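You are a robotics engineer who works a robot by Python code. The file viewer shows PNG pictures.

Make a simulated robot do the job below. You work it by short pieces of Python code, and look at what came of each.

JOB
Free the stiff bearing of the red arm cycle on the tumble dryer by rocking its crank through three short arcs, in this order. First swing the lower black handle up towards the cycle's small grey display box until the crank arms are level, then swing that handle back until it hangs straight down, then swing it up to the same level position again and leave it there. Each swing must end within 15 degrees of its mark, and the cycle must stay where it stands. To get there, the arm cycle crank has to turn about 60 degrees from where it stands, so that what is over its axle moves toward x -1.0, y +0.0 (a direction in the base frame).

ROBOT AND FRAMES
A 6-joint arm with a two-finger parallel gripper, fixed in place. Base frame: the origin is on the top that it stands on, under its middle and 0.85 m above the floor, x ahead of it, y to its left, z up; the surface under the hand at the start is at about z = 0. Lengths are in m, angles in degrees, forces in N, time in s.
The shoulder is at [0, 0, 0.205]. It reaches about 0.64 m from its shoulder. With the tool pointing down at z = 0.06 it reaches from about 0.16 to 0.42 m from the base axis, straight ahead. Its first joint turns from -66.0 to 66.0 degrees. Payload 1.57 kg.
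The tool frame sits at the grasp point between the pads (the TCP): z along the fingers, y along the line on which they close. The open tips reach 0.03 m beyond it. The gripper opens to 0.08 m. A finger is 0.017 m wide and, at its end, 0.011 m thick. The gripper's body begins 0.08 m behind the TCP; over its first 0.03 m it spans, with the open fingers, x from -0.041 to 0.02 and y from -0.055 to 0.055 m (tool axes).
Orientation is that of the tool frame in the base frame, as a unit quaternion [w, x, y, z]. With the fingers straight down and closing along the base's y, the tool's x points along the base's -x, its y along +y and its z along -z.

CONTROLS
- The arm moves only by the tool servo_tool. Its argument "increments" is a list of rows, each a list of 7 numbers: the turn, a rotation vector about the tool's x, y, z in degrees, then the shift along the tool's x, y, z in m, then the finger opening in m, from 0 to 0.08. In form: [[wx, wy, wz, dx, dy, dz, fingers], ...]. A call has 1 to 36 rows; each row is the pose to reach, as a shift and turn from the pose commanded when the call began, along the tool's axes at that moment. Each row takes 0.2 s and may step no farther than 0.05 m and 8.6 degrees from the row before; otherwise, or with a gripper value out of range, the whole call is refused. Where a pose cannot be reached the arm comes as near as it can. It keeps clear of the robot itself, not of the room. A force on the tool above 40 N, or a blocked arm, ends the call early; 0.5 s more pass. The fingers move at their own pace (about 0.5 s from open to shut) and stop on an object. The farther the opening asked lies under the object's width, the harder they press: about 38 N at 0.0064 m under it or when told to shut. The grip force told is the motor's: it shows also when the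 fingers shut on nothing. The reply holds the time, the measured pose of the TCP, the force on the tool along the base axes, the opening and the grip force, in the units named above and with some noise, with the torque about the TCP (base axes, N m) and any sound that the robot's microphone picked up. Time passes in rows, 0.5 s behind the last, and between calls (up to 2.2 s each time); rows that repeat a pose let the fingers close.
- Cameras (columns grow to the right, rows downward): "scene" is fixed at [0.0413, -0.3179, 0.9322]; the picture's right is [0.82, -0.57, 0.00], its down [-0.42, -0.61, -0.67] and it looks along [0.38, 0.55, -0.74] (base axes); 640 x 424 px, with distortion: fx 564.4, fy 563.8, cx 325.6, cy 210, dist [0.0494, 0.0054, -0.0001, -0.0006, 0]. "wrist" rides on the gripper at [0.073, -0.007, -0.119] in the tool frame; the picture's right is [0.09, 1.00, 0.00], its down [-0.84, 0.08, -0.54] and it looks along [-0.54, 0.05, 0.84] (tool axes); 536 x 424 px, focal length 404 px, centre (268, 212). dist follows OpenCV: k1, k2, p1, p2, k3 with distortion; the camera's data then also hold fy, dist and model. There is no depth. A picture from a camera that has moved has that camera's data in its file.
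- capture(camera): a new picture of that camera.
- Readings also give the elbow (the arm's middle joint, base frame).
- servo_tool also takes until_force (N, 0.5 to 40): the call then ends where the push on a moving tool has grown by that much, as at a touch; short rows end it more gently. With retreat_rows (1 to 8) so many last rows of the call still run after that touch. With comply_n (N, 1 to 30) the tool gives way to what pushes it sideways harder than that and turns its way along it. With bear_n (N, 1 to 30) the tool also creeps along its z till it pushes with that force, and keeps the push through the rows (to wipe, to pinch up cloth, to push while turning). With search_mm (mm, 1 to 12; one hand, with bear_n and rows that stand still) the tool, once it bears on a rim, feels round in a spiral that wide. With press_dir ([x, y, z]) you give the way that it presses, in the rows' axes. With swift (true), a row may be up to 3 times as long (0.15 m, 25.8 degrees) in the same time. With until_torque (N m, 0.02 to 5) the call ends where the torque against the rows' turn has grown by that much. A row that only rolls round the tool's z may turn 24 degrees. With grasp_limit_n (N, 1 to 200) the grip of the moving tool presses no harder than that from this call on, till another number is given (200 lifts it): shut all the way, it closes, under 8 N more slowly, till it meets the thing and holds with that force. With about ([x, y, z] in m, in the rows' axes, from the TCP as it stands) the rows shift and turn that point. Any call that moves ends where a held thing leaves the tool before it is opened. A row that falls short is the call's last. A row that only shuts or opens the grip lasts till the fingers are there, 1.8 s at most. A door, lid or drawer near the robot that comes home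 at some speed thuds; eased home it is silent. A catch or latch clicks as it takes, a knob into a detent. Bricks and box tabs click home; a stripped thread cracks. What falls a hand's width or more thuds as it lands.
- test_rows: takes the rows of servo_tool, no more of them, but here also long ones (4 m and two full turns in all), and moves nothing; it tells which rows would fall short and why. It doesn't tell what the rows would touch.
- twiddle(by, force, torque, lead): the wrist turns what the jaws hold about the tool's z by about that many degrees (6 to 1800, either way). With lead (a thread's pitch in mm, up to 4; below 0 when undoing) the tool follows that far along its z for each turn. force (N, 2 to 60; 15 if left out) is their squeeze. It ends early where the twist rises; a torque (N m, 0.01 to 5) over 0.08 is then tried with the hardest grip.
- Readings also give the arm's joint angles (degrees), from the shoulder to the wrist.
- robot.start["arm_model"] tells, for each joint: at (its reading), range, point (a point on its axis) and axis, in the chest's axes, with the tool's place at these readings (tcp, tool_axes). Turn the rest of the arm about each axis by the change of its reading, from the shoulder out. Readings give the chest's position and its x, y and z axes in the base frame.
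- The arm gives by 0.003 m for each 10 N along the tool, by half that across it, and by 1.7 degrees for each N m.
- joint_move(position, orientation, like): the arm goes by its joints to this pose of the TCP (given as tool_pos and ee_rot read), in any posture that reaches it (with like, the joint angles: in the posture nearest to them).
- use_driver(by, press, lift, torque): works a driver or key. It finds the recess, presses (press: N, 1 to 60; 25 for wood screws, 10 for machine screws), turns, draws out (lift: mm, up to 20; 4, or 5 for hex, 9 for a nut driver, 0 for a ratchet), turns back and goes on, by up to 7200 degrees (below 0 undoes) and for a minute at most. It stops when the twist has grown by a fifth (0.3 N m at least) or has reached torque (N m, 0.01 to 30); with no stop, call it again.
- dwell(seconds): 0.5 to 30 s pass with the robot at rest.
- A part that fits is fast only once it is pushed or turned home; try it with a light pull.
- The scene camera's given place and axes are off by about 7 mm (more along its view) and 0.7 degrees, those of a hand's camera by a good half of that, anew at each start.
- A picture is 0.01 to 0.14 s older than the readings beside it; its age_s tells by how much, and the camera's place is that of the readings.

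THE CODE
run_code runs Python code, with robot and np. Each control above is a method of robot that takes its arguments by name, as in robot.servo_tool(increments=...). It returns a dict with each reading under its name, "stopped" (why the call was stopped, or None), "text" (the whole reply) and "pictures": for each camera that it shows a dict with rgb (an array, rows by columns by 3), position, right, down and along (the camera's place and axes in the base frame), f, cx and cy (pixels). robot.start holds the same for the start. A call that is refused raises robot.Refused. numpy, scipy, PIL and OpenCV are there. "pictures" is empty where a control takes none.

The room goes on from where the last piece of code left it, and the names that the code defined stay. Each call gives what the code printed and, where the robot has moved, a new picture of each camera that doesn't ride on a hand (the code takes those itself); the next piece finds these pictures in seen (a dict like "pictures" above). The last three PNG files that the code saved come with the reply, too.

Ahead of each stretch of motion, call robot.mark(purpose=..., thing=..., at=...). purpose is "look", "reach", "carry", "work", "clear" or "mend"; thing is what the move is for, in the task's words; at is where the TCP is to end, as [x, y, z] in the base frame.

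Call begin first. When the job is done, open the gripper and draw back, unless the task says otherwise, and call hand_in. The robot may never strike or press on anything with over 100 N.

Request:
begin()

```text
The code runs in /workdir/runs/start0.
time_s: 0.0
tool_pos: [0.188, 0.0322, 0.2685]
ee_rot: [0.0, 0.0, 1.0, 0.0]
ft_force: [0.7, 0.2, 0.3]
moment: [-0.03, -0.01, -0.02]
gripper_width: 0.0801
gripper_force: 0.2
joint angles: [-22.1, -6.3, 0.0, 88.5, 0.0, 97.8, 22.1]
elbow: [0.0022, 0.0022, 0.4342]
chest position: [-0.0008, -0.0003, 0.2048]
chest axes: [[1.0, 0.0, 0.0], [0.0, 1.0, 0.0], [0.0, 0.0, 1.0]]
at 0 s; pictures: scene
```

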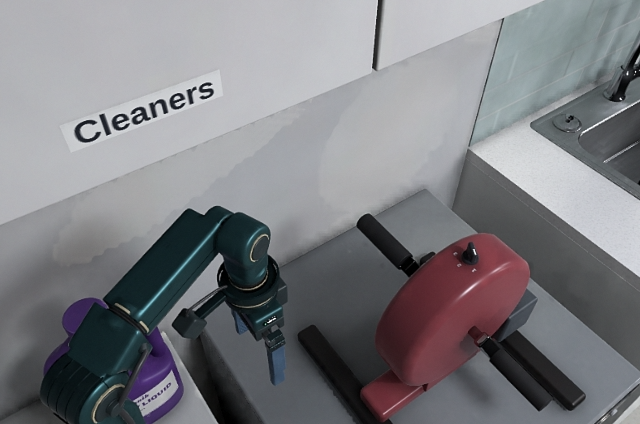

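```python
from PIL import Image
import json
print({k:v for k,v in robot.start.items() if k not in('pictures','text')})
s=robot.capture(camera='scene'); w=robot.capture(camera='wrist')
S=s['pictures']['scene']; W=w['pictures']['wrist']
for P in (S,W): print({k:v for k,v in P.items() if k!='rgb'})
Image.fromarray(S['rgb']).resize((1280,848),Image.LANCZOS).save('s.png')
Image.fromarray(S['rgb']).crop((280,180,620,424)).resize((1360,976),Image.BICUBIC).save('sc.png')
Image.fromarray(W['rgb']).resize((1072,848),Image.LANCZOS).save('w.png')
```

```text
{'stopped': None, 'time_s': 0.0, 'tool_pos': [0.188, 0.0322, 0.2685], 'ee_rot': [0.0, 0.0, 1.0, 0.0], 'ft_force': [0.7, 0.2, 0.3], 'moment': [-0.03, -0.01, -0.02], 'gripper_width': 0.0801, 'gripper_force': 0.2, 'joint angles': [-22.1, -6.3, 0.0, 88.5, 0.0, 97.8, 22.1], 'elbow': [0.0022, 0.0022, 0.4342], 'chest position': [-0.0008, -0.0003, 0.2048], 'chest axes': [[1.0, 0.0, 0.0], [0.0, 1.0, 0.0], [0.0, 0.0, 1.0]], 'arm_model': {'at': [-22.11, -6.28, 0.0, 88.47, 0.0, 97.8, 22.11], 'range': [[-64.0, 64.0], [-84.0, 118.0], [0.0, 0.0], [2.0, 147.0], [-164.0, 164.0], [-115.0, 115.0], [-172.0, 172.0]], 'point': [[0.0, 0.0, -0.105], [0.0, 0.0, 0.0], [-0.0069, -0.0028, 0.0676], [-0.0014, -0.0006, 0.228], [0.0524, 0.0213, 0.2597], [0.1882, 0.0328, 0.2775], [0.1882, 0.0328, 0.2185]], 'axis': [[0.0, 0.0, -1.0], [-0.3764, 0.9265, 0.0], [0.0, 0.0, 0.0], [-0.3764, 0.9265, 0.0], [0.9179, 0.3729, 0.1358], [-0.3764, 0.9265, -0.0001], [0.0001, 0.0, -1.0]], 'slides': [False, False, False, False, False, False, False], 'tcp': [0.1882, 0.0328, 0.0635], 'tool_axes': [[-1.0, 0.0, -0.0001], [0.0, 1.0, 0.0], [0.0001, 0.0, -1.0]]}}
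{'position': array([ 0.0413, -0.3179,  0.9322]), 'right': array([ 0.8214, -0.5704,  0.    ]), 'down': array([-0.421 , -0.6064, -0.6746]), 'along': array([ 0.3848,  0.5541, -0.7382]), 'f': 564.4, 'cx': 325.6, 'cy': 210.0, 'fy': 563.8, 'dist': array([ 0.0494,  0.0054, -0.0001, -0.0006,  0.    ]), 'model': 'radial', 'age_s': 0.089}
{'position': array([0.1127, 0.0258, 0.388 ]), 'right': array([-0.0923,  0.9958,  0.0011]), 'down': array([0.8372, 0.077 , 0.5415]), 'along': array([ 0.5391,  0.0509, -0.8407]), 'f': 403.5, 'cx': 268.0, 'cy': 212.0, 'age_s': 0.079}
at 0 s; pictures: s.png, sc.png, w.png
```

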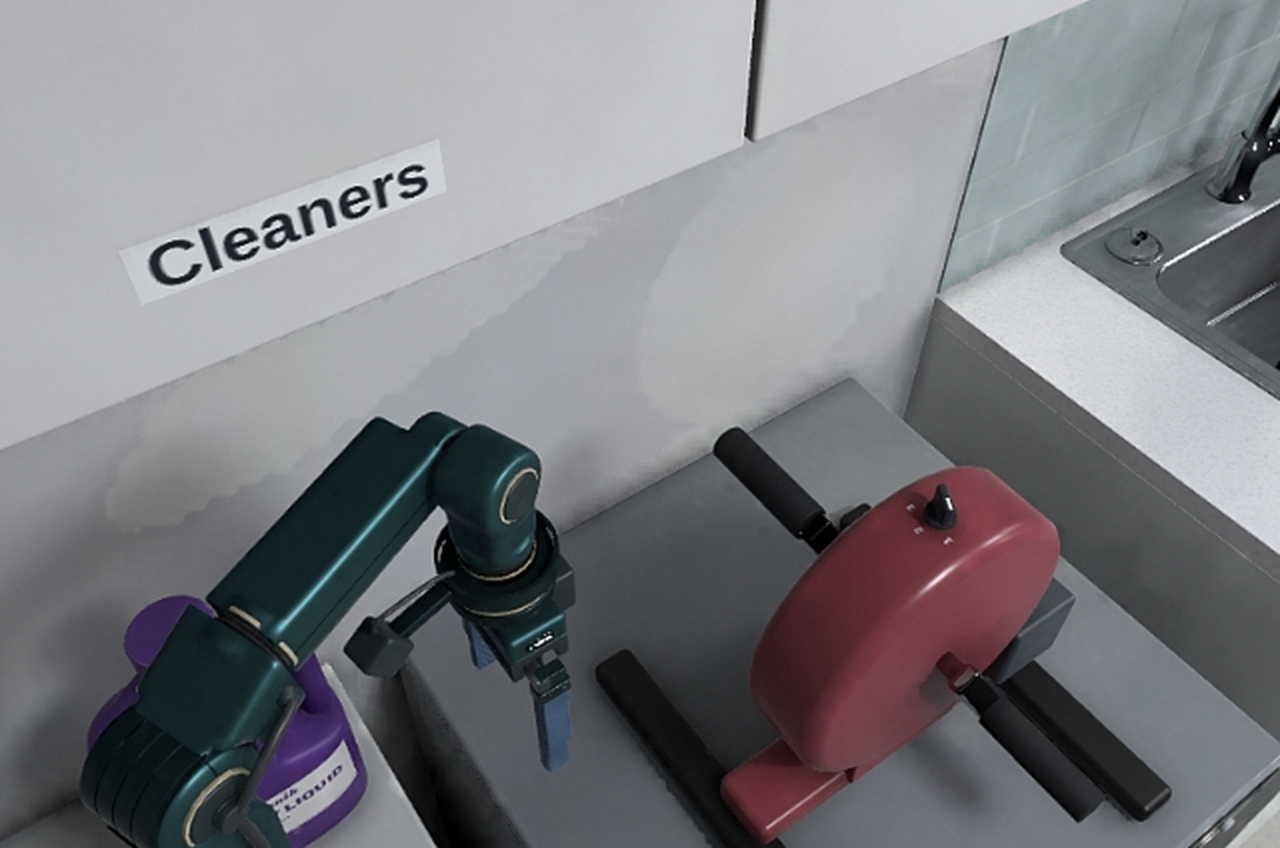

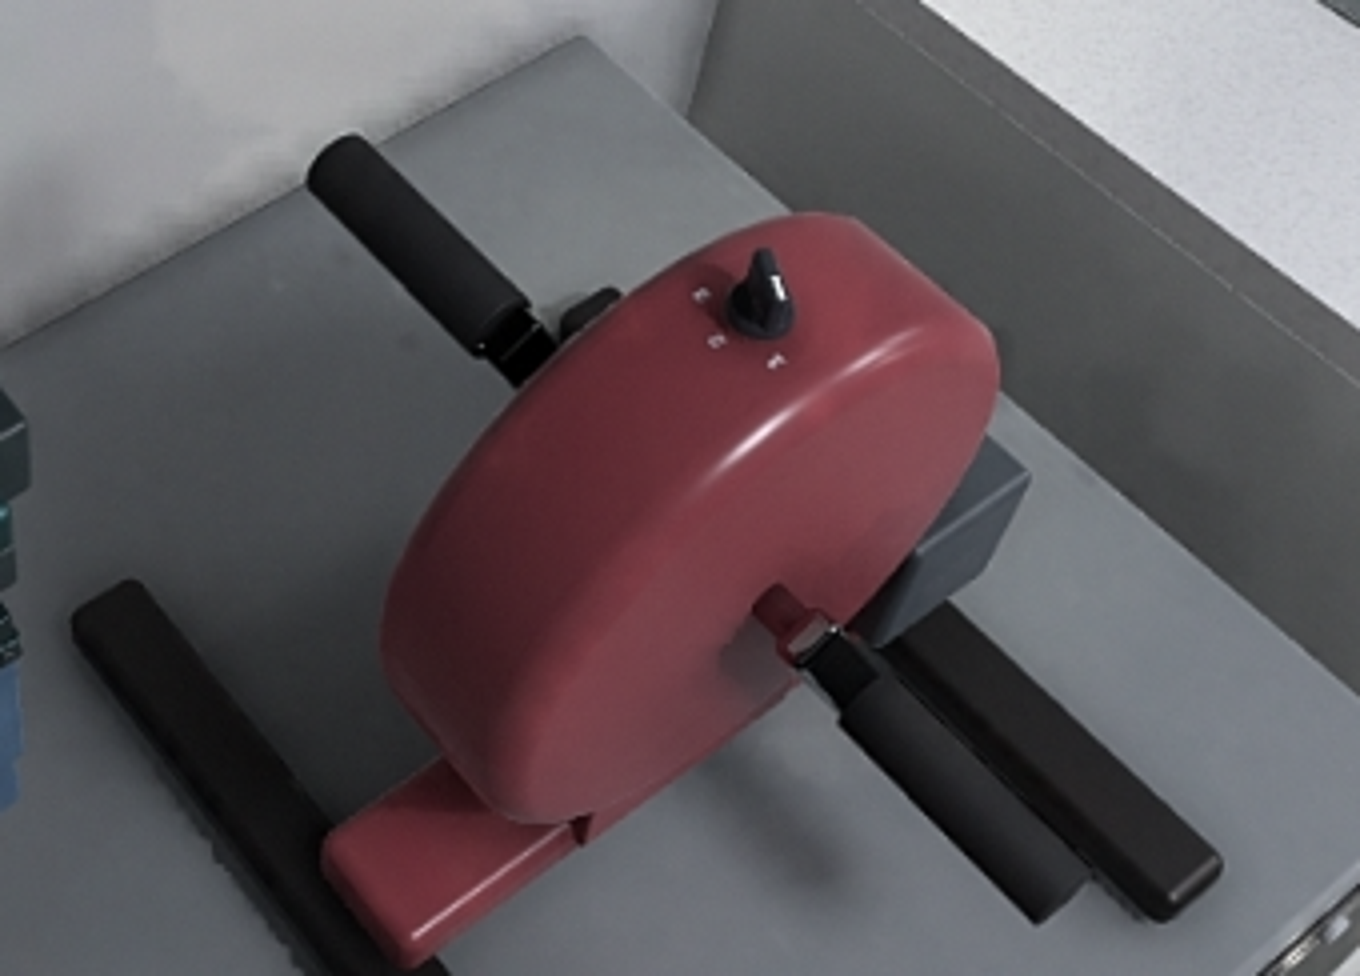

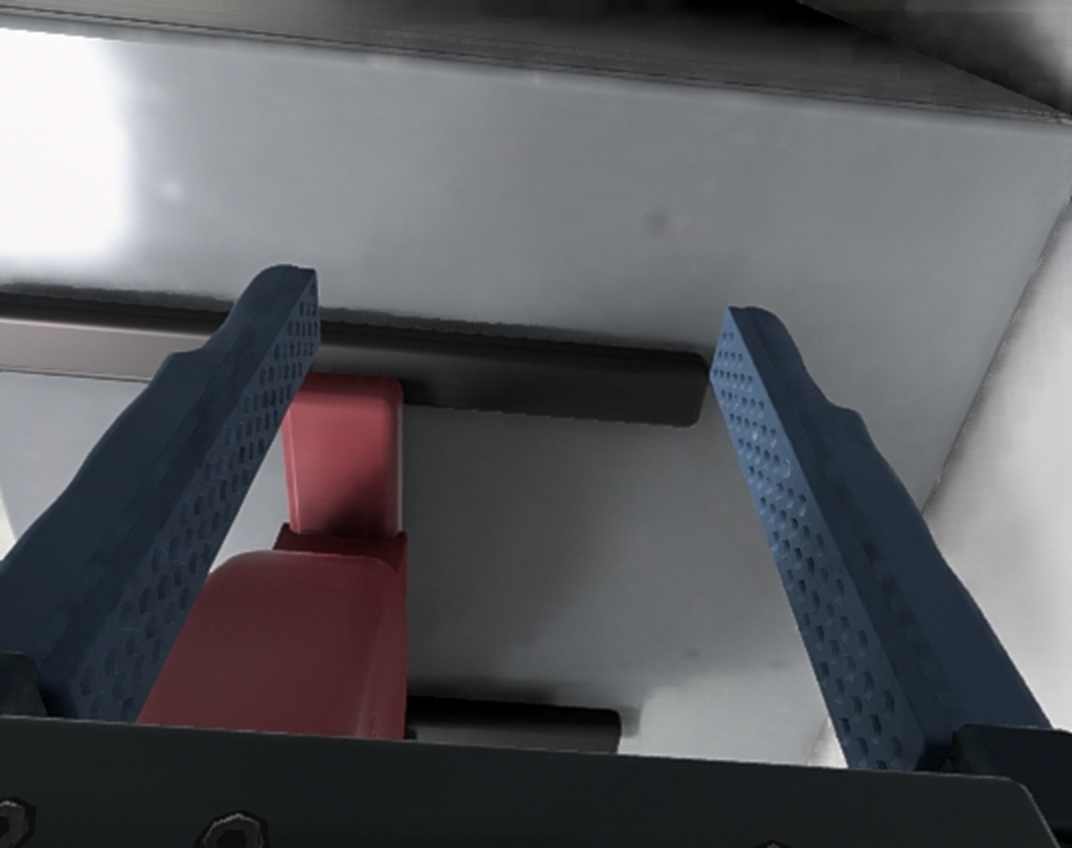

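```python
import cv2
def ray(P,u,v):
    if 'dist' in P:
        K=np.array([[P['f'],0,P['cx']],[0,P['fy'],P['cy']],[0,0,1]])
        x,y=cv2.undistortPoints(np.array([[[u,v]]],float),K,np.array(P['dist'])).ravel()
    else: x,y=(u-P['cx'])/P['f'],(v-P['cy'])/P['f']
    d=np.array(P['along'])+x*np.array(P['right'])+y*np.array(P['down'])
    return np.array(P['position']),d/np.linalg.norm(d)
def proj(P,X):
    X=np.atleast_2d(X)-P['position']
    c=np.stack([X@P['right'],X@P['down'],X@P['along']],1)
    if 'dist' in P:
        K=np.array([[P['f'],0,P['cx']],[0,P['fy'],P['cy']],[0,0,1]])
        return cv2.projectPoints(c,np.zeros(3),np.zeros(3),K,np.array(P['dist']))[0].reshape(-1,2)
    return np.stack([P['cx']+P['f']*c[:,0]/c[:,2],P['cy']+P['f']*c[:,1]/c[:,2]],1)
def onp(P,u,v,ax,val):
    o,d=ray(P,u,v); return o+d*(val-o[ax])/d[ax]
def tri(*obs):
    A=np.zeros((3,3));b=np.zeros(3);R=[]
    for P,u,v in obs:
        o,d=ray(P,u,v);M=np.eye(3)-np.outer(d,d);A+=M;b+=M@o;R.append((o,M))
    X=np.linalg.solve(A,b);return X,[np.linalg.norm(M@(X-o)) for o,M in R]
np.set_printoptions(precision=4,suppress=True)
sc=lambda x,y:(280+x/4-.375,180+y/4-.375)
print('foot end near corner',tri((S,*sc(72,615)),(W,705/2,354/2)))
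print('foot end far corner',tri((S,*sc(135,580)),(W,698/2,427/2)))
print('red base left near corner',tri((S,*sc(326,835)),(W,400/2,382/2)))
print('far foot left end',tri((S,*sc(612,288)),(W,618/2,752/2)))
for n,p in dict(f1=(72,615),f2=(135,580),f3=(1165,900),f4=(1222,860),f5=(612,288),f6=(560,325)).items():
    print(n,onp(S,*sc(*p),2,0.02))
print('dryer corner',onp(S,*sc(580,36),2,0),onp(S,*sc(0,350),2,0))
im=Image.fromarray(S['rgb'])
g=lambda im:Image.fromarray((255*(np.array(im)/255.)**0.55).astype('uint8'))
g(im.crop((450,310,570,424))).resize((1200,1140),Image.BICUBIC).save('a.png')
g(im.crop((345,200,465,300))).resize((1200,1000),Image.BICUBIC).save('b.png')
```

```text
foot end near corner (array([0.2893, 0.127 , 0.0471]), [np.float64(0.005550127091428403), np.float64(0.005550127091428386)])
foot end far corner (array([0.3244, 0.1278, 0.0505]), [np.float64(0.001080710445131232), np.float64(0.0010807104451311892)])
red base left near corner (array([ 0.3166, -0.0185,  0.0523]), [np.float64(0.0062842302498433865), np.float64(0.006284230249843503)])
far foot left end (array([0.6228, 0.1372, 0.0279]), [np.float64(0.0051722768252144505), np.float64(0.0051722768252143985)])
f1 [0.3012 0.1456 0.02  ]
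f2 [0.3349 0.1443 0.02  ]
f3 [ 0.6007 -0.2204  0.02  ]
f4 [ 0.6341 -0.2224  0.02  ]
f5 [0.6309 0.1468 0.02  ]
f6 [0.5933 0.144  0.02  ]
dryer corner [0.7538 0.3062 0.    ] [0.3596 0.3053 0.    ]
at 0 s; pictures: a.png, b.png
```

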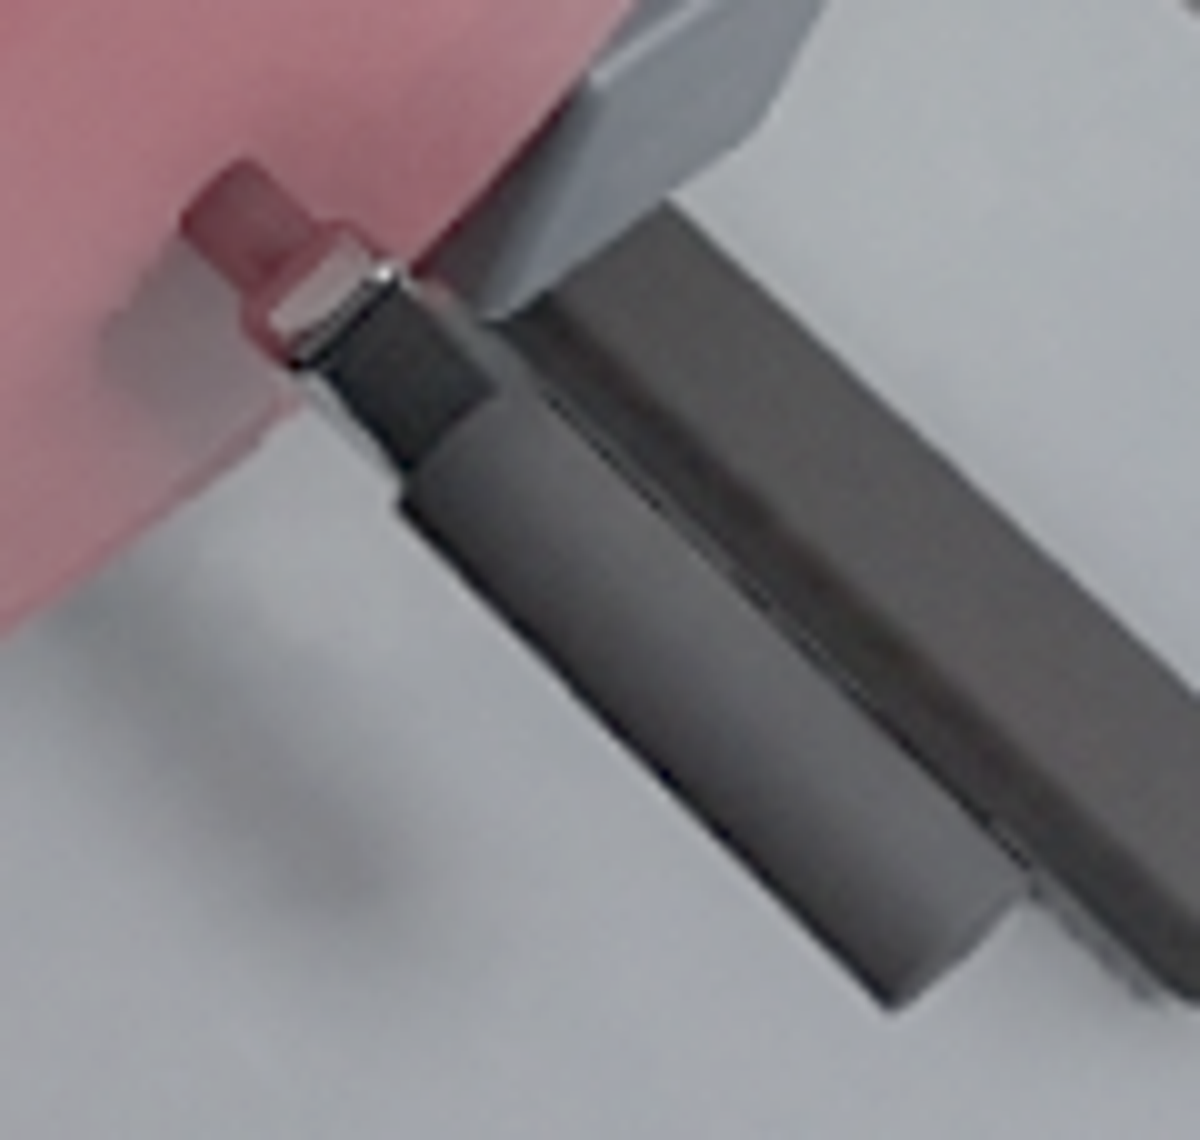

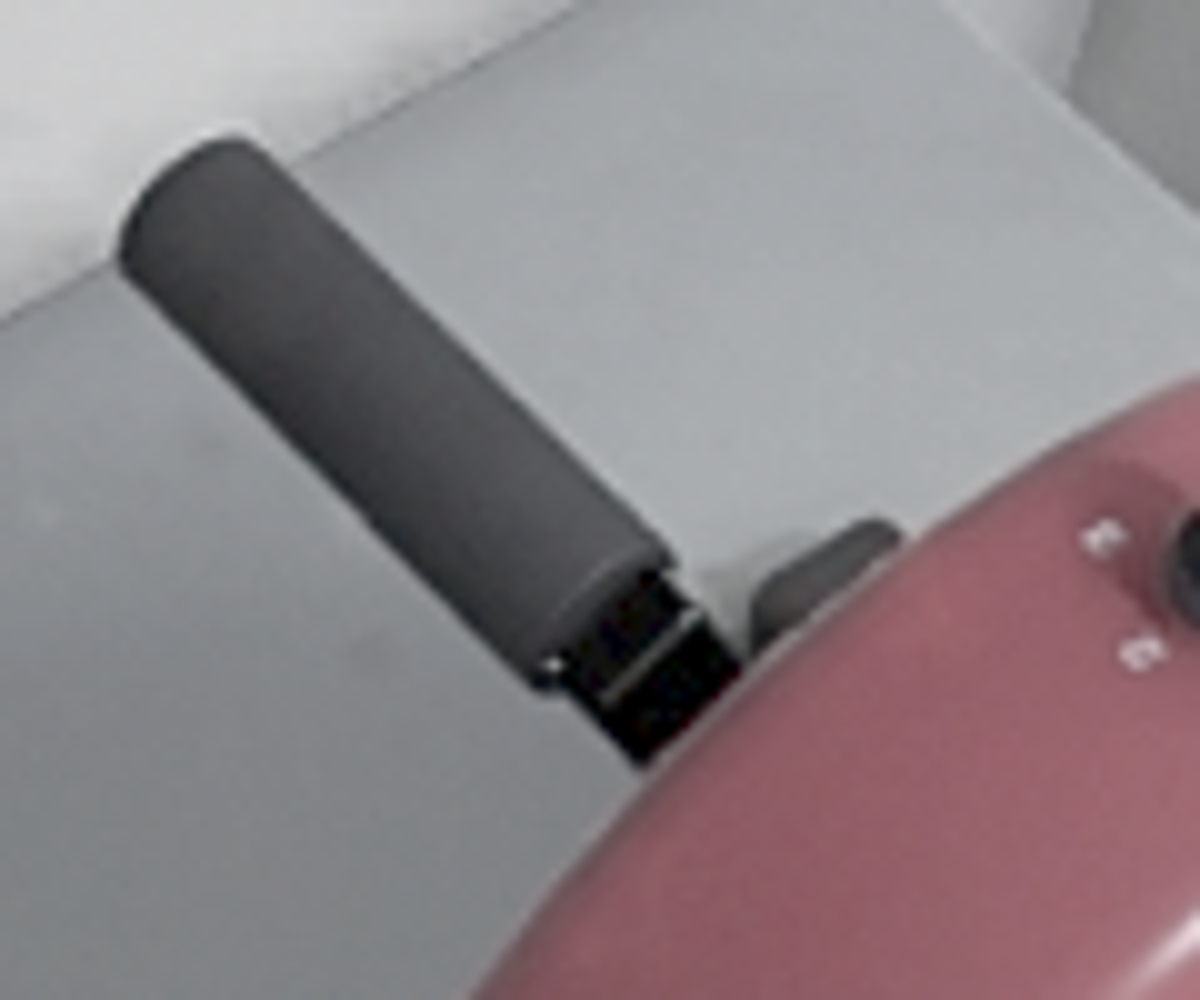

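```python
from scipy.optimize import least_squares
A=lambda x,y:(450+x/10-.45,310+y/10-.45)
B=lambda x,y:(345+x/10-.45,200+y/10-.45)
# silhouette corner pairs
obs={'lo_out':(A(890,1015),A(1035,880)),'lo_in':(A(396,503),A(530,370)),'up_out':(B(120,265),B(255,143)),'up_in':(B(535,690),B(676,558))}
def sil(P,C,rh):
    v=C-P['position'];n=np.cross([0,1,0],v);n/=np.linalg.norm(n)
    if n[0]<0:n=-n
    return proj(P,np.array([C-rh*n,C+rh*n]))
def res(p,cy,prior=None):
    cx,cz,r,th,y0,y1,rh,yh,ya=p
    c=np.array([cx,cy,cz]);d=r*np.array([np.sin(th),0,-np.cos(th)]);Y=np.array([0,1.,0])
    out=[]
    for k,C in dict(lo_out=c+d-y1*Y,lo_in=c+d-y0*Y,up_out=c-d+y1*Y,up_in=c-d+y0*Y).items():
        out+=list((sil(S,C,rh)-np.array(obs[k])).ravel())
    out+=list(proj(S,c-yh*Y)[0]-A(217,192))
    out+=list(proj(S,c-ya*Y)[0]-A(315,290))
    if prior is not None: out.append((np.degrees(th)-prior)/2)
    return out
for cy in(-0.036,-0.041,-0.046):
  for pr in(None,30):
    f=least_squares(res,[.46,.2,.09,.5,.09,.19,.016,.045,.07],args=(cy,pr))
    print(cy,pr,f.x,np.degrees(f.x[3]),f.cost)
for z in(.02,.03,.04):
    F=np.array([onp(S,*sc(*p),2,z) for p in [(72,615),(135,580),(1165,900),(1222,860),(612,288)]])
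    print(z,F.tolist(), onp(W,705/2,354/2,2,z),onp(W,698/2,427/2,2,z))
for z in(.05,.06):print(onp(W,402/2,440/2,2,z),onp(W,285/2,440/2,2,z))
```

```text
-0.036 None [0.4767 0.1774 0.0948 0.5252 0.0696 0.1712 0.0148 0.0411 0.0613] 30.093589017714454 0.6080235935244914
-0.036 30 [0.4767 0.1774 0.0948 0.5252 0.0696 0.1712 0.0148 0.0411 0.0613] 30.091091522966813 0.6090892387799526
-0.041 None [0.469  0.1908 0.0931 0.5252 0.0684 0.1682 0.0145 0.0404 0.0602] 30.093589018635814 0.6080235935245312
-0.041 30 [0.469  0.1908 0.0931 0.5252 0.0684 0.1682 0.0145 0.0404 0.0602] 30.09109153608464 0.609089238779926
-0.046 None [0.4613 0.2042 0.0914 0.5252 0.0672 0.1652 0.0142 0.0397 0.0591] 30.093589012468815 0.6080235935244491
-0.046 30 [0.4613 0.2042 0.0914 0.5252 0.0672 0.1652 0.0142 0.0397 0.0591] 30.091091524490693 0.609089238779989
0.02 [[0.3012352916127365, 0.1456052082887469, 0.020000000000000018], [0.33489538022189264, 0.14429050683397954, 0.020000000000000018], [0.6007488431724317, -0.22044485399967423, 0.020000000000000018], [0.6341348760825165, -0.2224495031645655, 0.020000000000000018], [0.6308999811290839, 0.14684488468592283, 0.020000000000000018]] [0.2981 0.1306 0.02  ] [0.3425 0.136  0.02  ]
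0.03 [[0.2983857488412748, 0.1405240286319968, 0.030000000000000027], [0.33167683845230383, 0.1392237396027366, 0.030000000000000027], [0.594615880629432, -0.2215132068389674, 0.030000000000000027], [0.627635918879244, -0.22349588002090656, 0.030000000000000138], [0.6244364864883354, 0.14175011506647622, 0.030000000000000027]] [0.2931 0.1278 0.03  ] [0.3363 0.133  0.03  ]
0.04 [[0.29553620606981307, 0.13544284897524667, 0.040000000000000036], [0.328458296682715, 0.13415697237149365, 0.040000000000000036], [0.5884829180864324, -0.22258155967826063, 0.040000000000000036], [0.6211369616759714, -0.22454225687724766, 0.040000000000000036], [0.6179729918475868, 0.13665534544702956, 0.040000000000000036]] [0.288  0.1249 0.04  ] [0.3301 0.13   0.04  ]
[ 0.3452 -0.0202  0.05  ] [ 0.3506 -0.0789  0.05  ]
[ 0.3383 -0.0188  0.06  ] [ 0.3436 -0.0758  0.06  ]
at 0 s; pictures: none, as the robot has not moved
```

```python
from scipy.spatial.transform import Rotation as Ro, Slerp
am=robot.start['arm_model'];chest=np.array([0,0,.205])
def fk(q):
    R=np.eye(3);t=np.zeros(3);pts=[]
    for i in range(7):
        p=np.array(am['point'][i]);a=np.array(am['axis'][i])
        pts.append(R@p+t+chest)
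        if np.linalg.norm(a)<.5: continue
        Ri=Ro.from_rotvec(a/np.linalg.norm(a)*np.radians(q[i]-am['at'][i])).as_matrix()
        t=R@(p-Ri@p)+t;R=R@Ri
    return R@np.array(am['tcp'])+t+chest,R@np.array(am['tool_axes']).T,np.array(pts)
idx=[0,1,3,4,5,6];rng=np.array(am['range'])[idx]
def ik(p,R,q0):
    def full(x):
        q=np.zeros(7);q[idx]=x;return q
    def r(x):
        P,Q,_=fk(full(x));return np.r_[P-p,.2*Ro.from_matrix(Q@R.T).as_rotvec()]
    f=least_squares(r,np.clip(np.array(q0)[idx],rng[:,0]+.01,rng[:,1]-.01),bounds=(rng[:,0],rng[:,1]),xtol=1e-12,gtol=1e-14)
    return full(f.x),np.linalg.norm(f.fun)
def Rt(a,yaw=0):
    a=np.radians(a);z=np.array([np.cos(a),0,-np.sin(a)]);x=np.array([0,-1.,0])
    return Ro.from_euler('z',yaw,degrees=True).as_matrix()@np.stack([x,np.cross(z,x),z],1)
c0=np.array([.463,-.175,.201]);r0=.092
H=lambda th,c=c0,r=r0:c+r*np.array([np.sin(np.radians(th)),0,-np.cos(np.radians(th))])
np.set_printoptions(precision=3,suppress=True,linewidth=160)
for a in(20,30,40,45,50):
    q=np.array([15,30,0,70,0,20,-60.])
    for th in(0,30,60,90,97):
        q,e=ik(H(th),Rt(a),q);pts=fk(q)[2]
        print(a,th,q.round(1),round(e,4),pts[4],pts[5],pts[6])
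# housing rim, on the plane of its -y face
for p in[(998,370),(975,320),(850,385),(700,480),(500,760),(540,820),(900,570)]:
    X=onp(S,*sc(*p),1,-.082);print(X,np.hypot(X[0]-.463,X[2]-.201))
for p in[(1030,475),(985,575),(878,645),(918,555)]: print('box',onp(S,*sc(*p),1,-.085))
```

```text
20 0 [ 27.8  49.1   0.  105.2 -36.1 -48.  -74.2] 0.0 [ 0.208 -0.109  0.29 ] [ 0.262 -0.175  0.182] [ 0.317 -0.175  0.162]
20 30 [ 24.5  54.    0.   89.  -39.3 -38.  -66.1] 0.0 [ 0.23  -0.105  0.284] [ 0.308 -0.175  0.195] [ 0.363 -0.175  0.174]
20 60 [ 23.3  55.9   0.   74.9 -50.6 -28.7 -51.5] 0.0 [ 0.242 -0.104  0.29 ] [ 0.342 -0.175  0.228] [ 0.397 -0.175  0.208]
20 90 [ 24.3  53.9   0.   66.8 -69.8 -24.3 -30.8] 0.0 [ 0.239 -0.108  0.309] [ 0.354 -0.175  0.274] [ 0.409 -0.175  0.254]
20 97 [ 24.7  52.7   0.   66.1 -74.2 -24.1 -26.2] 0.0 [ 0.236 -0.109  0.315] [ 0.353 -0.175  0.285] [ 0.409 -0.175  0.265]
30 0 [ 27.4  45.    0.  101.8 -47.1 -33.  -62.5] 0.0 [ 0.205 -0.106  0.31 ] [ 0.278 -0.175  0.216] [ 0.329 -0.175  0.186]
30 30 [ 25.1  51.4   0.   84.9 -58.8 -25.5 -47. ] 0.0 [ 0.228 -0.107  0.3  ] [ 0.324 -0.175  0.228] [ 0.375 -0.175  0.199]
30 60 [ 26.1  55.8   0.   67.  -89.8 -22.4 -14. ] 0.0 [ 0.239 -0.117  0.299] [ 0.357 -0.175  0.262] [ 0.408 -0.175  0.232]
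30 90 [  28.7   59.4    0.    44.6 -125.9  -30.9   24.9] 0.0 [ 0.239 -0.131  0.308] [ 0.37  -0.175  0.308] [ 0.421 -0.175  0.278]
30 97 [  29.1   59.9    0.    39.8 -130.9  -33.9   30.7] 0.0 [ 0.238 -0.133  0.311] [ 0.369 -0.175  0.319] [ 0.42  -0.175  0.29 ]
40 0 [  26.4   46.     0.    72.    54.3   24.8 -159.3] 0.0 [ 0.22  -0.109  0.337] [ 0.299 -0.175  0.247] [ 0.344 -0.175  0.209]
40 30 [  22.    55.6    0.    51.1   34.8   30.1 -135.6] 0.0 [ 0.247 -0.1    0.319] [ 0.345 -0.175  0.259] [ 0.39  -0.175  0.221]
40 60 [  19.4   72.4    0.     8.7   18.8   51.6 -114.6] 0.0023 [ 0.265 -0.093  0.284] [ 0.376 -0.173  0.291] [ 0.422 -0.174  0.254]
40 90 [  18.2   67.6    0.     9.3   16.3   52.2 -111.3] 0.0187 [ 0.26  -0.086  0.307] [ 0.372 -0.163  0.325] [ 0.419 -0.165  0.29 ]
40 97 [  18.2   66.3    0.     9.3   16.    53.  -110.8] 0.0207 [ 0.258 -0.085  0.313] [ 0.369 -0.162  0.335] [ 0.416 -0.164  0.3  ]
45 0 [  24.2   46.8    0.    68.1   38.1   28.  -142.3] 0.0 [ 0.226 -0.101  0.338] [ 0.312 -0.175  0.26 ] [ 0.353 -0.175  0.219]
45 30 [  20.7   58.5    0.    42.8   23.9   38.1 -124.2] 0.0 [ 0.253 -0.096  0.314] [ 0.358 -0.175  0.273] [ 0.399 -0.175  0.231]
45 60 [  18.4   71.4    0.     9.5   15.2   54.2 -111.8] 0.0125 [ 0.265 -0.088  0.288] [ 0.378 -0.167  0.299] [ 0.421 -0.168  0.258]
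45 90 [  17.4   66.7    0.     9.9   13.3   54.8 -109.1] 0.0292 [ 0.26  -0.081  0.31 ] [ 0.372 -0.158  0.332] [ 0.417 -0.16   0.294]
45 97 [  17.3   65.4    0.    10.    13.    55.6 -108.7] 0.0313 [ 0.258 -0.08   0.316] [ 0.369 -0.157  0.341] [ 0.415 -0.159  0.303]
50 0 [  22.6   48.6    0.    62.6   26.3   33.9 -130. ] 0.0 [ 0.232 -0.097  0.337] [ 0.325 -0.175  0.273] [ 0.363 -0.175  0.228]
50 30 [  19.8   64.8    0.    27.2   16.3   50.8 -115.9] 0.0 [ 0.261 -0.094  0.301] [ 0.371 -0.175  0.285] [ 0.409 -0.175  0.24 ]
50 60 [  17.5   70.5    0.    10.2   12.1   56.7 -109.5] 0.0231 [ 0.266 -0.084  0.292] [ 0.379 -0.161  0.305] [ 0.42  -0.163  0.262]
50 90 [  16.6   65.9    0.    10.5   10.6   57.3 -107.3] 0.0401 [ 0.26  -0.077  0.314] [ 0.373 -0.152  0.337] [ 0.416 -0.156  0.297]
50 97 [  16.5   64.6    0.    10.5   10.4   58.1 -107. ] 0.0422 [ 0.258 -0.076  0.319] [ 0.37  -0.151  0.346] [ 0.413 -0.155  0.306]
[ 0.568 -0.082  0.256] 0.11890099466801742
[ 0.536 -0.082  0.31 ] 0.131345584286643
[ 0.472 -0.082  0.323] 0.12190307255094002
[ 0.405 -0.082  0.325] 0.13666204216602781
[ 0.337 -0.082  0.211] 0.12640124110957962
[ 0.367 -0.082  0.129] 0.11969268959340575
[ 0.561 -0.082  0.124] 0.1243793177207281
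box [ 0.629 -0.085  0.139]
box [ 0.633 -0.085  0.057]
box [ 0.564 -0.085  0.065]
box [ 0.564 -0.085  0.137]
at 0 s; pictures: none, as the robot has not moved
```

```python
def handpts():
    P=[]
    for z in(.03,0,-.04,-.08):
        for y in(-.055,.055):
            for x in(-.009,.009):P.append([x,y,z])
    for z in(-.08,-.11,-.15):
        for y in(-.055,0,.055):
            for x in(-.05,.045):P.append([x,y,z])
    for dx in(-.025,.025):
        for dy in(-.025,.025):P.append([.073+dx,-.007+dy,-.119])
    return np.array(P)
HP=handpts()
def dh(X):
    dr=np.maximum(np.hypot(X[:,0]-.463,X[:,2]-.2)-.13,0);dy=np.maximum(np.abs(X[:,1]+.045)-.045,0);return np.hypot(dr,dy)
qs=np.array(robot.start['joint angles'])
for p,a in[((.34,-.185,.185),20),((.36,-.185,.178),20),((.34,-.185,.19),25),((.36,-.19,.19),25),((.38,-.19,.17),20),((.33,-.19,.2),30)]:
    q,e=ik(np.array(p),Rt(a),[35,30,0,120,-40,-55,-70])
    d=[];T=[]
    for s_ in np.linspace(0,1,21):
        P,R,_=fk(qs+(q-qs)*s_);X=P+HP@R.T;d.append(dh(X).min());T.append(P)
    print(p,a,q.round(1),round(e,4),'clear',min(d),np.argmin(d));print(np.array(T)[::4].tolist().__repr__()[:0],np.array(T)[::4].T)
```

```text
(0.34, -0.185, 0.185) 20 [ 47.8  19.7   0.  136.1 -57.9 -55.2 -68.3] 0.0 clear 0.0 7
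 [[ 0.188  0.282  0.339  0.364  0.363  0.34 ]
 [ 0.033 -0.04  -0.123 -0.18  -0.199 -0.185]
 [ 0.268  0.238  0.223  0.207  0.189  0.185]]
(0.36, -0.185, 0.178) 20 [ 43.7  23.4   0.  132.1 -53.7 -53.7 -69.2] 0.0 clear 0.0 7
 [[ 0.188  0.284  0.346  0.376  0.38   0.36 ]
 [ 0.033 -0.033 -0.111 -0.168 -0.191 -0.185]
 [ 0.268  0.237  0.219  0.202  0.183  0.178]]
(0.34, -0.185, 0.19) 25 [ 47.5  16.1   0.  133.5 -64.9 -47.6 -59.6] 0.0 clear 0.0 7
 [[ 0.188  0.279  0.334  0.359  0.36   0.34 ]
 [ 0.033 -0.045 -0.13  -0.188 -0.205 -0.185]
 [ 0.268  0.245  0.236  0.225  0.205  0.19 ]]
(0.36, -0.19, 0.19) 25 [ 44.8  19.4   0.  128.1 -63.7 -45.4 -57.9] 0.0 clear 0.0 7
 [[ 0.188  0.282  0.341  0.372  0.377  0.36 ]
 [ 0.033 -0.041 -0.124 -0.183 -0.204 -0.19 ]
 [ 0.268  0.246  0.237  0.228  0.207  0.19 ]]
(0.38, -0.19, 0.17) 20 [ 41.2  28.    0.  126.6 -51.4 -52.3 -69.1] 0.0 clear 0.0 6
 [[ 0.188  0.287  0.354  0.39   0.397  0.38 ]
 [ 0.033 -0.028 -0.104 -0.162 -0.19  -0.19 ]
 [ 0.268  0.236  0.217  0.198  0.179  0.17 ]]
(0.33, -0.19, 0.2) 30 [ 50.9  12.2   0.  130.3 -79.1 -43.2 -46.3] 0.0 clear 0.0 7
 [[ 0.188  0.278  0.33   0.353  0.354  0.33 ]
 [ 0.033 -0.058 -0.151 -0.209 -0.221 -0.19 ]
 [ 0.268  0.255  0.259  0.256  0.231  0.2  ]]
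at 0 s; pictures: none, as the robot has not moved
```

```python
best=[]
for x in(.26,.28,.30,.32):
 for y in(-.19,-.21,-.23):
  for z in(.19,.22):
   for a in(25,35):
    for yaw in(0,-15):
        p=np.array([x,y,z])
        q,e=ik(p,Rt(a,yaw),[45,15,0,130,-60,-50,-60])
        if e>1e-3 or q[0]>61 or q[3]>142 or q[5]>-25:continue
        d=[];T=[]
        for s_ in np.linspace(0,1,21):
            P,R,_=fk(qs+(q-qs)*s_);X=P+HP@R.T;d.append(dh(X).min());T.append(P)
        L=np.linalg.norm(np.diff(T,axis=0),axis=1).sum()+np.linalg.norm(p-[.43,-.175,.15])
        best.append((round(min(d),3),round(L,3),x,y,z,a,yaw,q.round(0)))
for b in sorted([b for b in best if b[0]>.02],key=lambda b:b[1])[:25]:print(b)
```

```text
(np.float64(0.022), np.float64(0.446), 0.3, -0.19, 0.19, 35, -15, array([ 41.,   2.,   0., 141., -58., -26., -51.]))
(np.float64(0.023), np.float64(0.493), 0.3, -0.19, 0.22, 35, -15, array([ 46.,  -3.,   0., 137., -79., -25., -31.]))
(np.float64(0.026), np.float64(0.514), 0.28, -0.21, 0.19, 35, -15, array([ 52.,   2.,   0., 141., -70., -32., -47.]))
(np.float64(0.027), np.float64(0.529), 0.28, -0.19, 0.22, 35, -15, array([ 51.,  -6.,   0., 141., -83., -29., -30.]))
(np.float64(0.021), np.float64(0.548), 0.28, -0.23, 0.19, 35, -15, array([ 56.,   6.,   0., 136., -76., -34., -44.]))
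(np.float64(0.026), np.float64(0.557), 0.28, -0.21, 0.22, 35, -15, array([ 55.,  -2.,   0., 136., -87., -32., -30.]))
at 0 s; pictures: none, as the robot has not moved
```

```python
def quat(R):x,y,z,w=Ro.from_matrix(R).as_quat();return [w,x,y,z]
def Rq(q):return Ro.from_quat([q[1],q[2],q[3],q[0]]).as_matrix()
def mkrows(p0,R0,poses,g):
    return [list(np.degrees(Ro.from_matrix(R0.T@R).as_rotvec()))+list(R0.T@(p-p0))+[g] for p,R in poses]
ppre=np.array([.405,-.178,.160])
qp,e=ik(ppre,Rt(20),[35,30,0,120,-40,-55,-70]);print(qp,e)
qv=np.array([30,3,0,108,-12,38,-38.])
qc=np.array([14,-6,0,94,0,80,-15.])
poses=[];d=[]
N=16
for s_ in np.linspace(0,1,N+1)[1:]:
    u=.5*s_+.5*(3*s_**2-2*s_**3)
    P,R,_=fk((1-u)**2*qs+2*u*(1-u)*qc+u*u*qv);poses.append((P,R));d.append(dh(P+HP@R.T).min())
print(np.array([p for p,R in poses]).T,min(d))
d=[];T=[]
for s_ in np.linspace(0,1,11):
    P,R,_=fk(qv+(qp-qv)*s_);T.append(P);d.append(dh(P+HP@R.T).min())
print(np.array(T).T,np.array(d))
p0=np.array(robot.start['tool_pos']);R0=Rq(robot.start['ee_rot'])
rows=mkrows(p0,R0,poses,.08)
print(max(np.degrees(Ro.from_matrix(poses[i][1].T@poses[i+1][1]).magnitude()) for i in range(N-1)))
print(robot.test_rows(increments=rows)['text'])
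```

```text
[ 34.991  31.782   0.    122.795 -44.48  -50.257 -71.335] 2.6852708013593225e-16
[[ 0.193  0.199  0.206  0.214  0.222  0.229  0.236  0.242  0.247  0.251  0.253  0.255  0.257  0.258  0.259  0.259]
 [ 0.025  0.015  0.003 -0.012 -0.029 -0.048 -0.068 -0.09  -0.112 -0.134 -0.156 -0.175 -0.192 -0.207 -0.218 -0.227]
 [ 0.267  0.265  0.263  0.26   0.256  0.252  0.248  0.243  0.238  0.233  0.229  0.224  0.22   0.216  0.213  0.21 ]] 0.06880281576903581
[[ 0.259  0.278  0.296  0.315  0.333  0.35   0.366  0.38   0.391  0.4    0.405]
 [-0.227 -0.241 -0.25  -0.255 -0.256 -0.252 -0.244 -0.232 -0.217 -0.198 -0.178]
 [ 0.21   0.205  0.201  0.196  0.19   0.185  0.179  0.173  0.168  0.163  0.16 ]] [0.09  0.085 0.082 0.08  0.078 0.076 0.073 0.068 0.063 0.051 0.038]
3.4700750543361587
every row is in reach
at 0 s; pictures: scene
```

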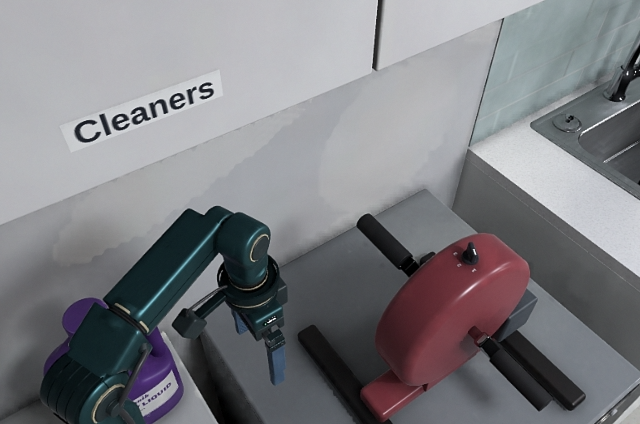

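```python
qv=np.array([16,1,0,106,-10,46,-32.])
qc=np.array([2,-5,0,94,-2,80,-8.])
poses=[];d=[]
N=10
for s_ in np.linspace(0,1,N+1)[1:]:
    u=.6*s_+.4*(3*s_**2-2*s_**3)
    P,R,_=fk((1-u)**2*qs+2*u*(1-u)*qc+u*u*qv);poses.append((P,R));d.append(dh(P+HP@R.T).min())
print(np.array([p for p,R in poses]).T,min(d))
d=[];T=[]
for s_ in np.linspace(0,1,11):
    P,R,_=fk(qv+(qp-qv)*s_);T.append(P);d.append(dh(P+HP@R.T).min())
print(np.array(T).T,np.array(d))
rows=mkrows(p0,R0,poses,.08)
print(max(np.degrees(Ro.from_matrix(poses[i][1].T@poses[i+1][1]).magnitude()) for i in range(N-1)))
print(robot.test_rows(increments=rows)['text'])
```

```text
[[ 0.197  0.209  0.222  0.235  0.248  0.26   0.27   0.278  0.284  0.288]
 [ 0.023  0.009 -0.008 -0.028 -0.051 -0.075 -0.098 -0.12  -0.138 -0.152]
 [ 0.265  0.261  0.256  0.25   0.244  0.237  0.231  0.225  0.22   0.216]] 0.04543862809751468
[[ 0.288  0.307  0.325  0.342  0.357  0.371  0.383  0.393  0.4    0.404  0.405]
 [-0.152 -0.172 -0.188 -0.201 -0.209 -0.213 -0.213 -0.209 -0.201 -0.19  -0.178]
 [ 0.216  0.21   0.205  0.199  0.193  0.187  0.181  0.174  0.168  0.163  0.16 ]] [0.046 0.049 0.04  0.033 0.033 0.036 0.041 0.045 0.047 0.044 0.038]
4.800673101591044
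every row is in reach
at 0 s; pictures: scene
```

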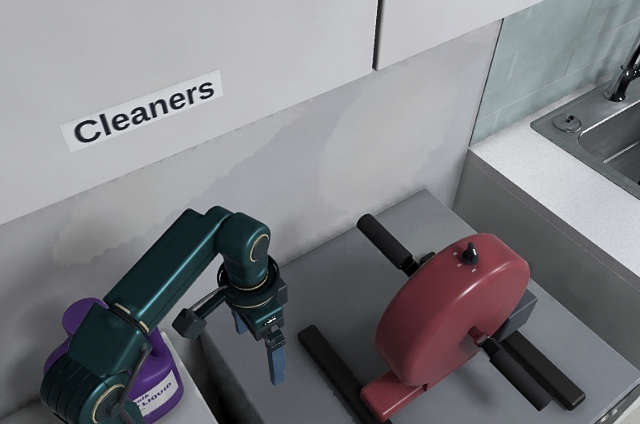

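```python
robot.mark(purpose='reach',thing='lower black handle',at=[float(v) for v in poses[-1][0]])
r=robot.servo_tool(increments=[[float(v) for v in x] for x in rows]);print(r['text'])
W1=robot.capture(camera='wrist')['pictures']['wrist']
Image.fromarray(W1['rgb']).resize((1072,848),Image.LANCZOS).save('w.png')
```

```text
time_s: 2.6
tool_pos: [0.2887, -0.1498, 0.2146]
ee_rot: [0.182, -0.181, 0.952, -0.163]
ft_force: [-0.2, 0.5, 0.4]
moment: [0.0, 0.01, 0.01]
gripper_width: 0.0801
gripper_force: 0.0
joint angles: [15.7, 0.8, 0.0, 106.5, -10.3, 45.8, -31.7]
elbow: [0.0236, -0.0049, 0.4321]
joints allow a turn about the tool's z of: [200.0, -140.0]
chest position: [-0.0008, -0.0003, 0.2048]
chest axes: [[1.0, 0.0, 0.0], [0.0, 1.0, 0.0], [0.0, 0.0, 1.0]]
at 3 s; pictures: scene, w.png
```

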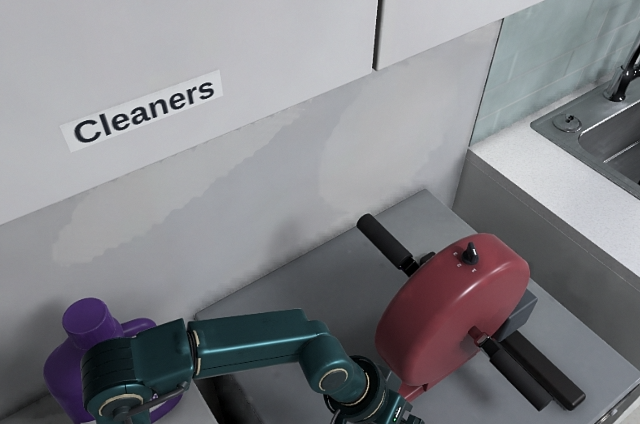

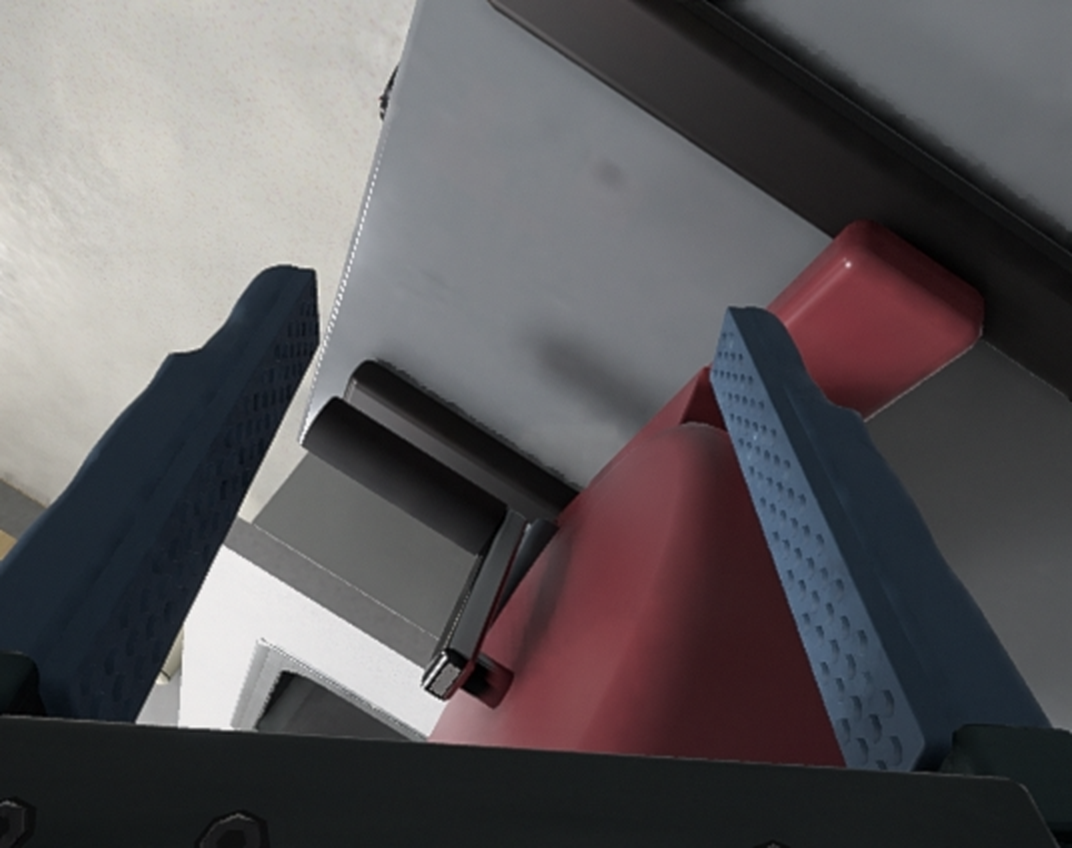

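```python
np.set_printoptions(precision=4)
print('handle out',tri((S,*np.mean(obs['lo_out'],0)),(W1,318/2-.25,421/2-.25)))
print('handle in',tri((S,*np.mean(obs['lo_in'],0)),(W1,493/2-.25,530/2-.25)))
print('axle',tri((S,*A(217,192)),(W1,503/2-.25,690/2-.25)))
print('crank end',tri((S,*A(318,285)),(W1,442/2-.25,677/2-.25)))
```

```text
handle out (array([ 0.5069, -0.2157,  0.1196]), [np.float64(0.005654170681876508), np.float64(0.005654170681876524)])
handle in (array([ 0.5107, -0.1189,  0.1166]), [np.float64(0.007568956557167729), np.float64(0.007568956557167724)])
axle (array([ 0.4664, -0.0905,  0.195 ]), [np.float64(0.007415881580710189), np.float64(0.007415881580710186)])
crank end (array([ 0.461 , -0.1132,  0.205 ]), [np.float64(0.007796930073130216), np.float64(0.007796930073130174)])
at 3 s; pictures: none, as the robot has not moved
```

```python
ppre=np.array([.412,-.180,.156])
qp,e=ik(ppre,Rt(20),qp)
robot.mark(purpose='reach',thing='lower black handle',at=ppre.tolist())
r=robot.joint_move(position=ppre.tolist(),orientation=[float(v) for v in quat(Rt(20))],like=qp.tolist());print(r['text'])
W2=robot.capture(camera='wrist')['pictures']['wrist']
Image.fromarray(W2['rgb']).resize((1608,1272),Image.BICUBIC).save('w.png')
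```

```text
time_s: 5.5
tool_pos: [0.4125, -0.1802, 0.1575]
ee_rot: [0.404, -0.578, 0.581, -0.406]
ft_force: [0.3, -0.2, -0.1]
moment: [-0.02, 0.02, 0.01]
gripper_width: 0.0801
gripper_force: 0.1
joint angles: [34.2, 33.5, 0.0, 120.6, -43.6, -49.6, -71.4]
elbow: [0.119, -0.0783, 0.3793]
chest position: [-0.0008, -0.0003, 0.2048]
chest axes: [[1.0, 0.0, 0.0], [0.0, 1.0, 0.0], [0.0, 0.0, 1.0]]
at 6 s; pictures: scene, w.png
```

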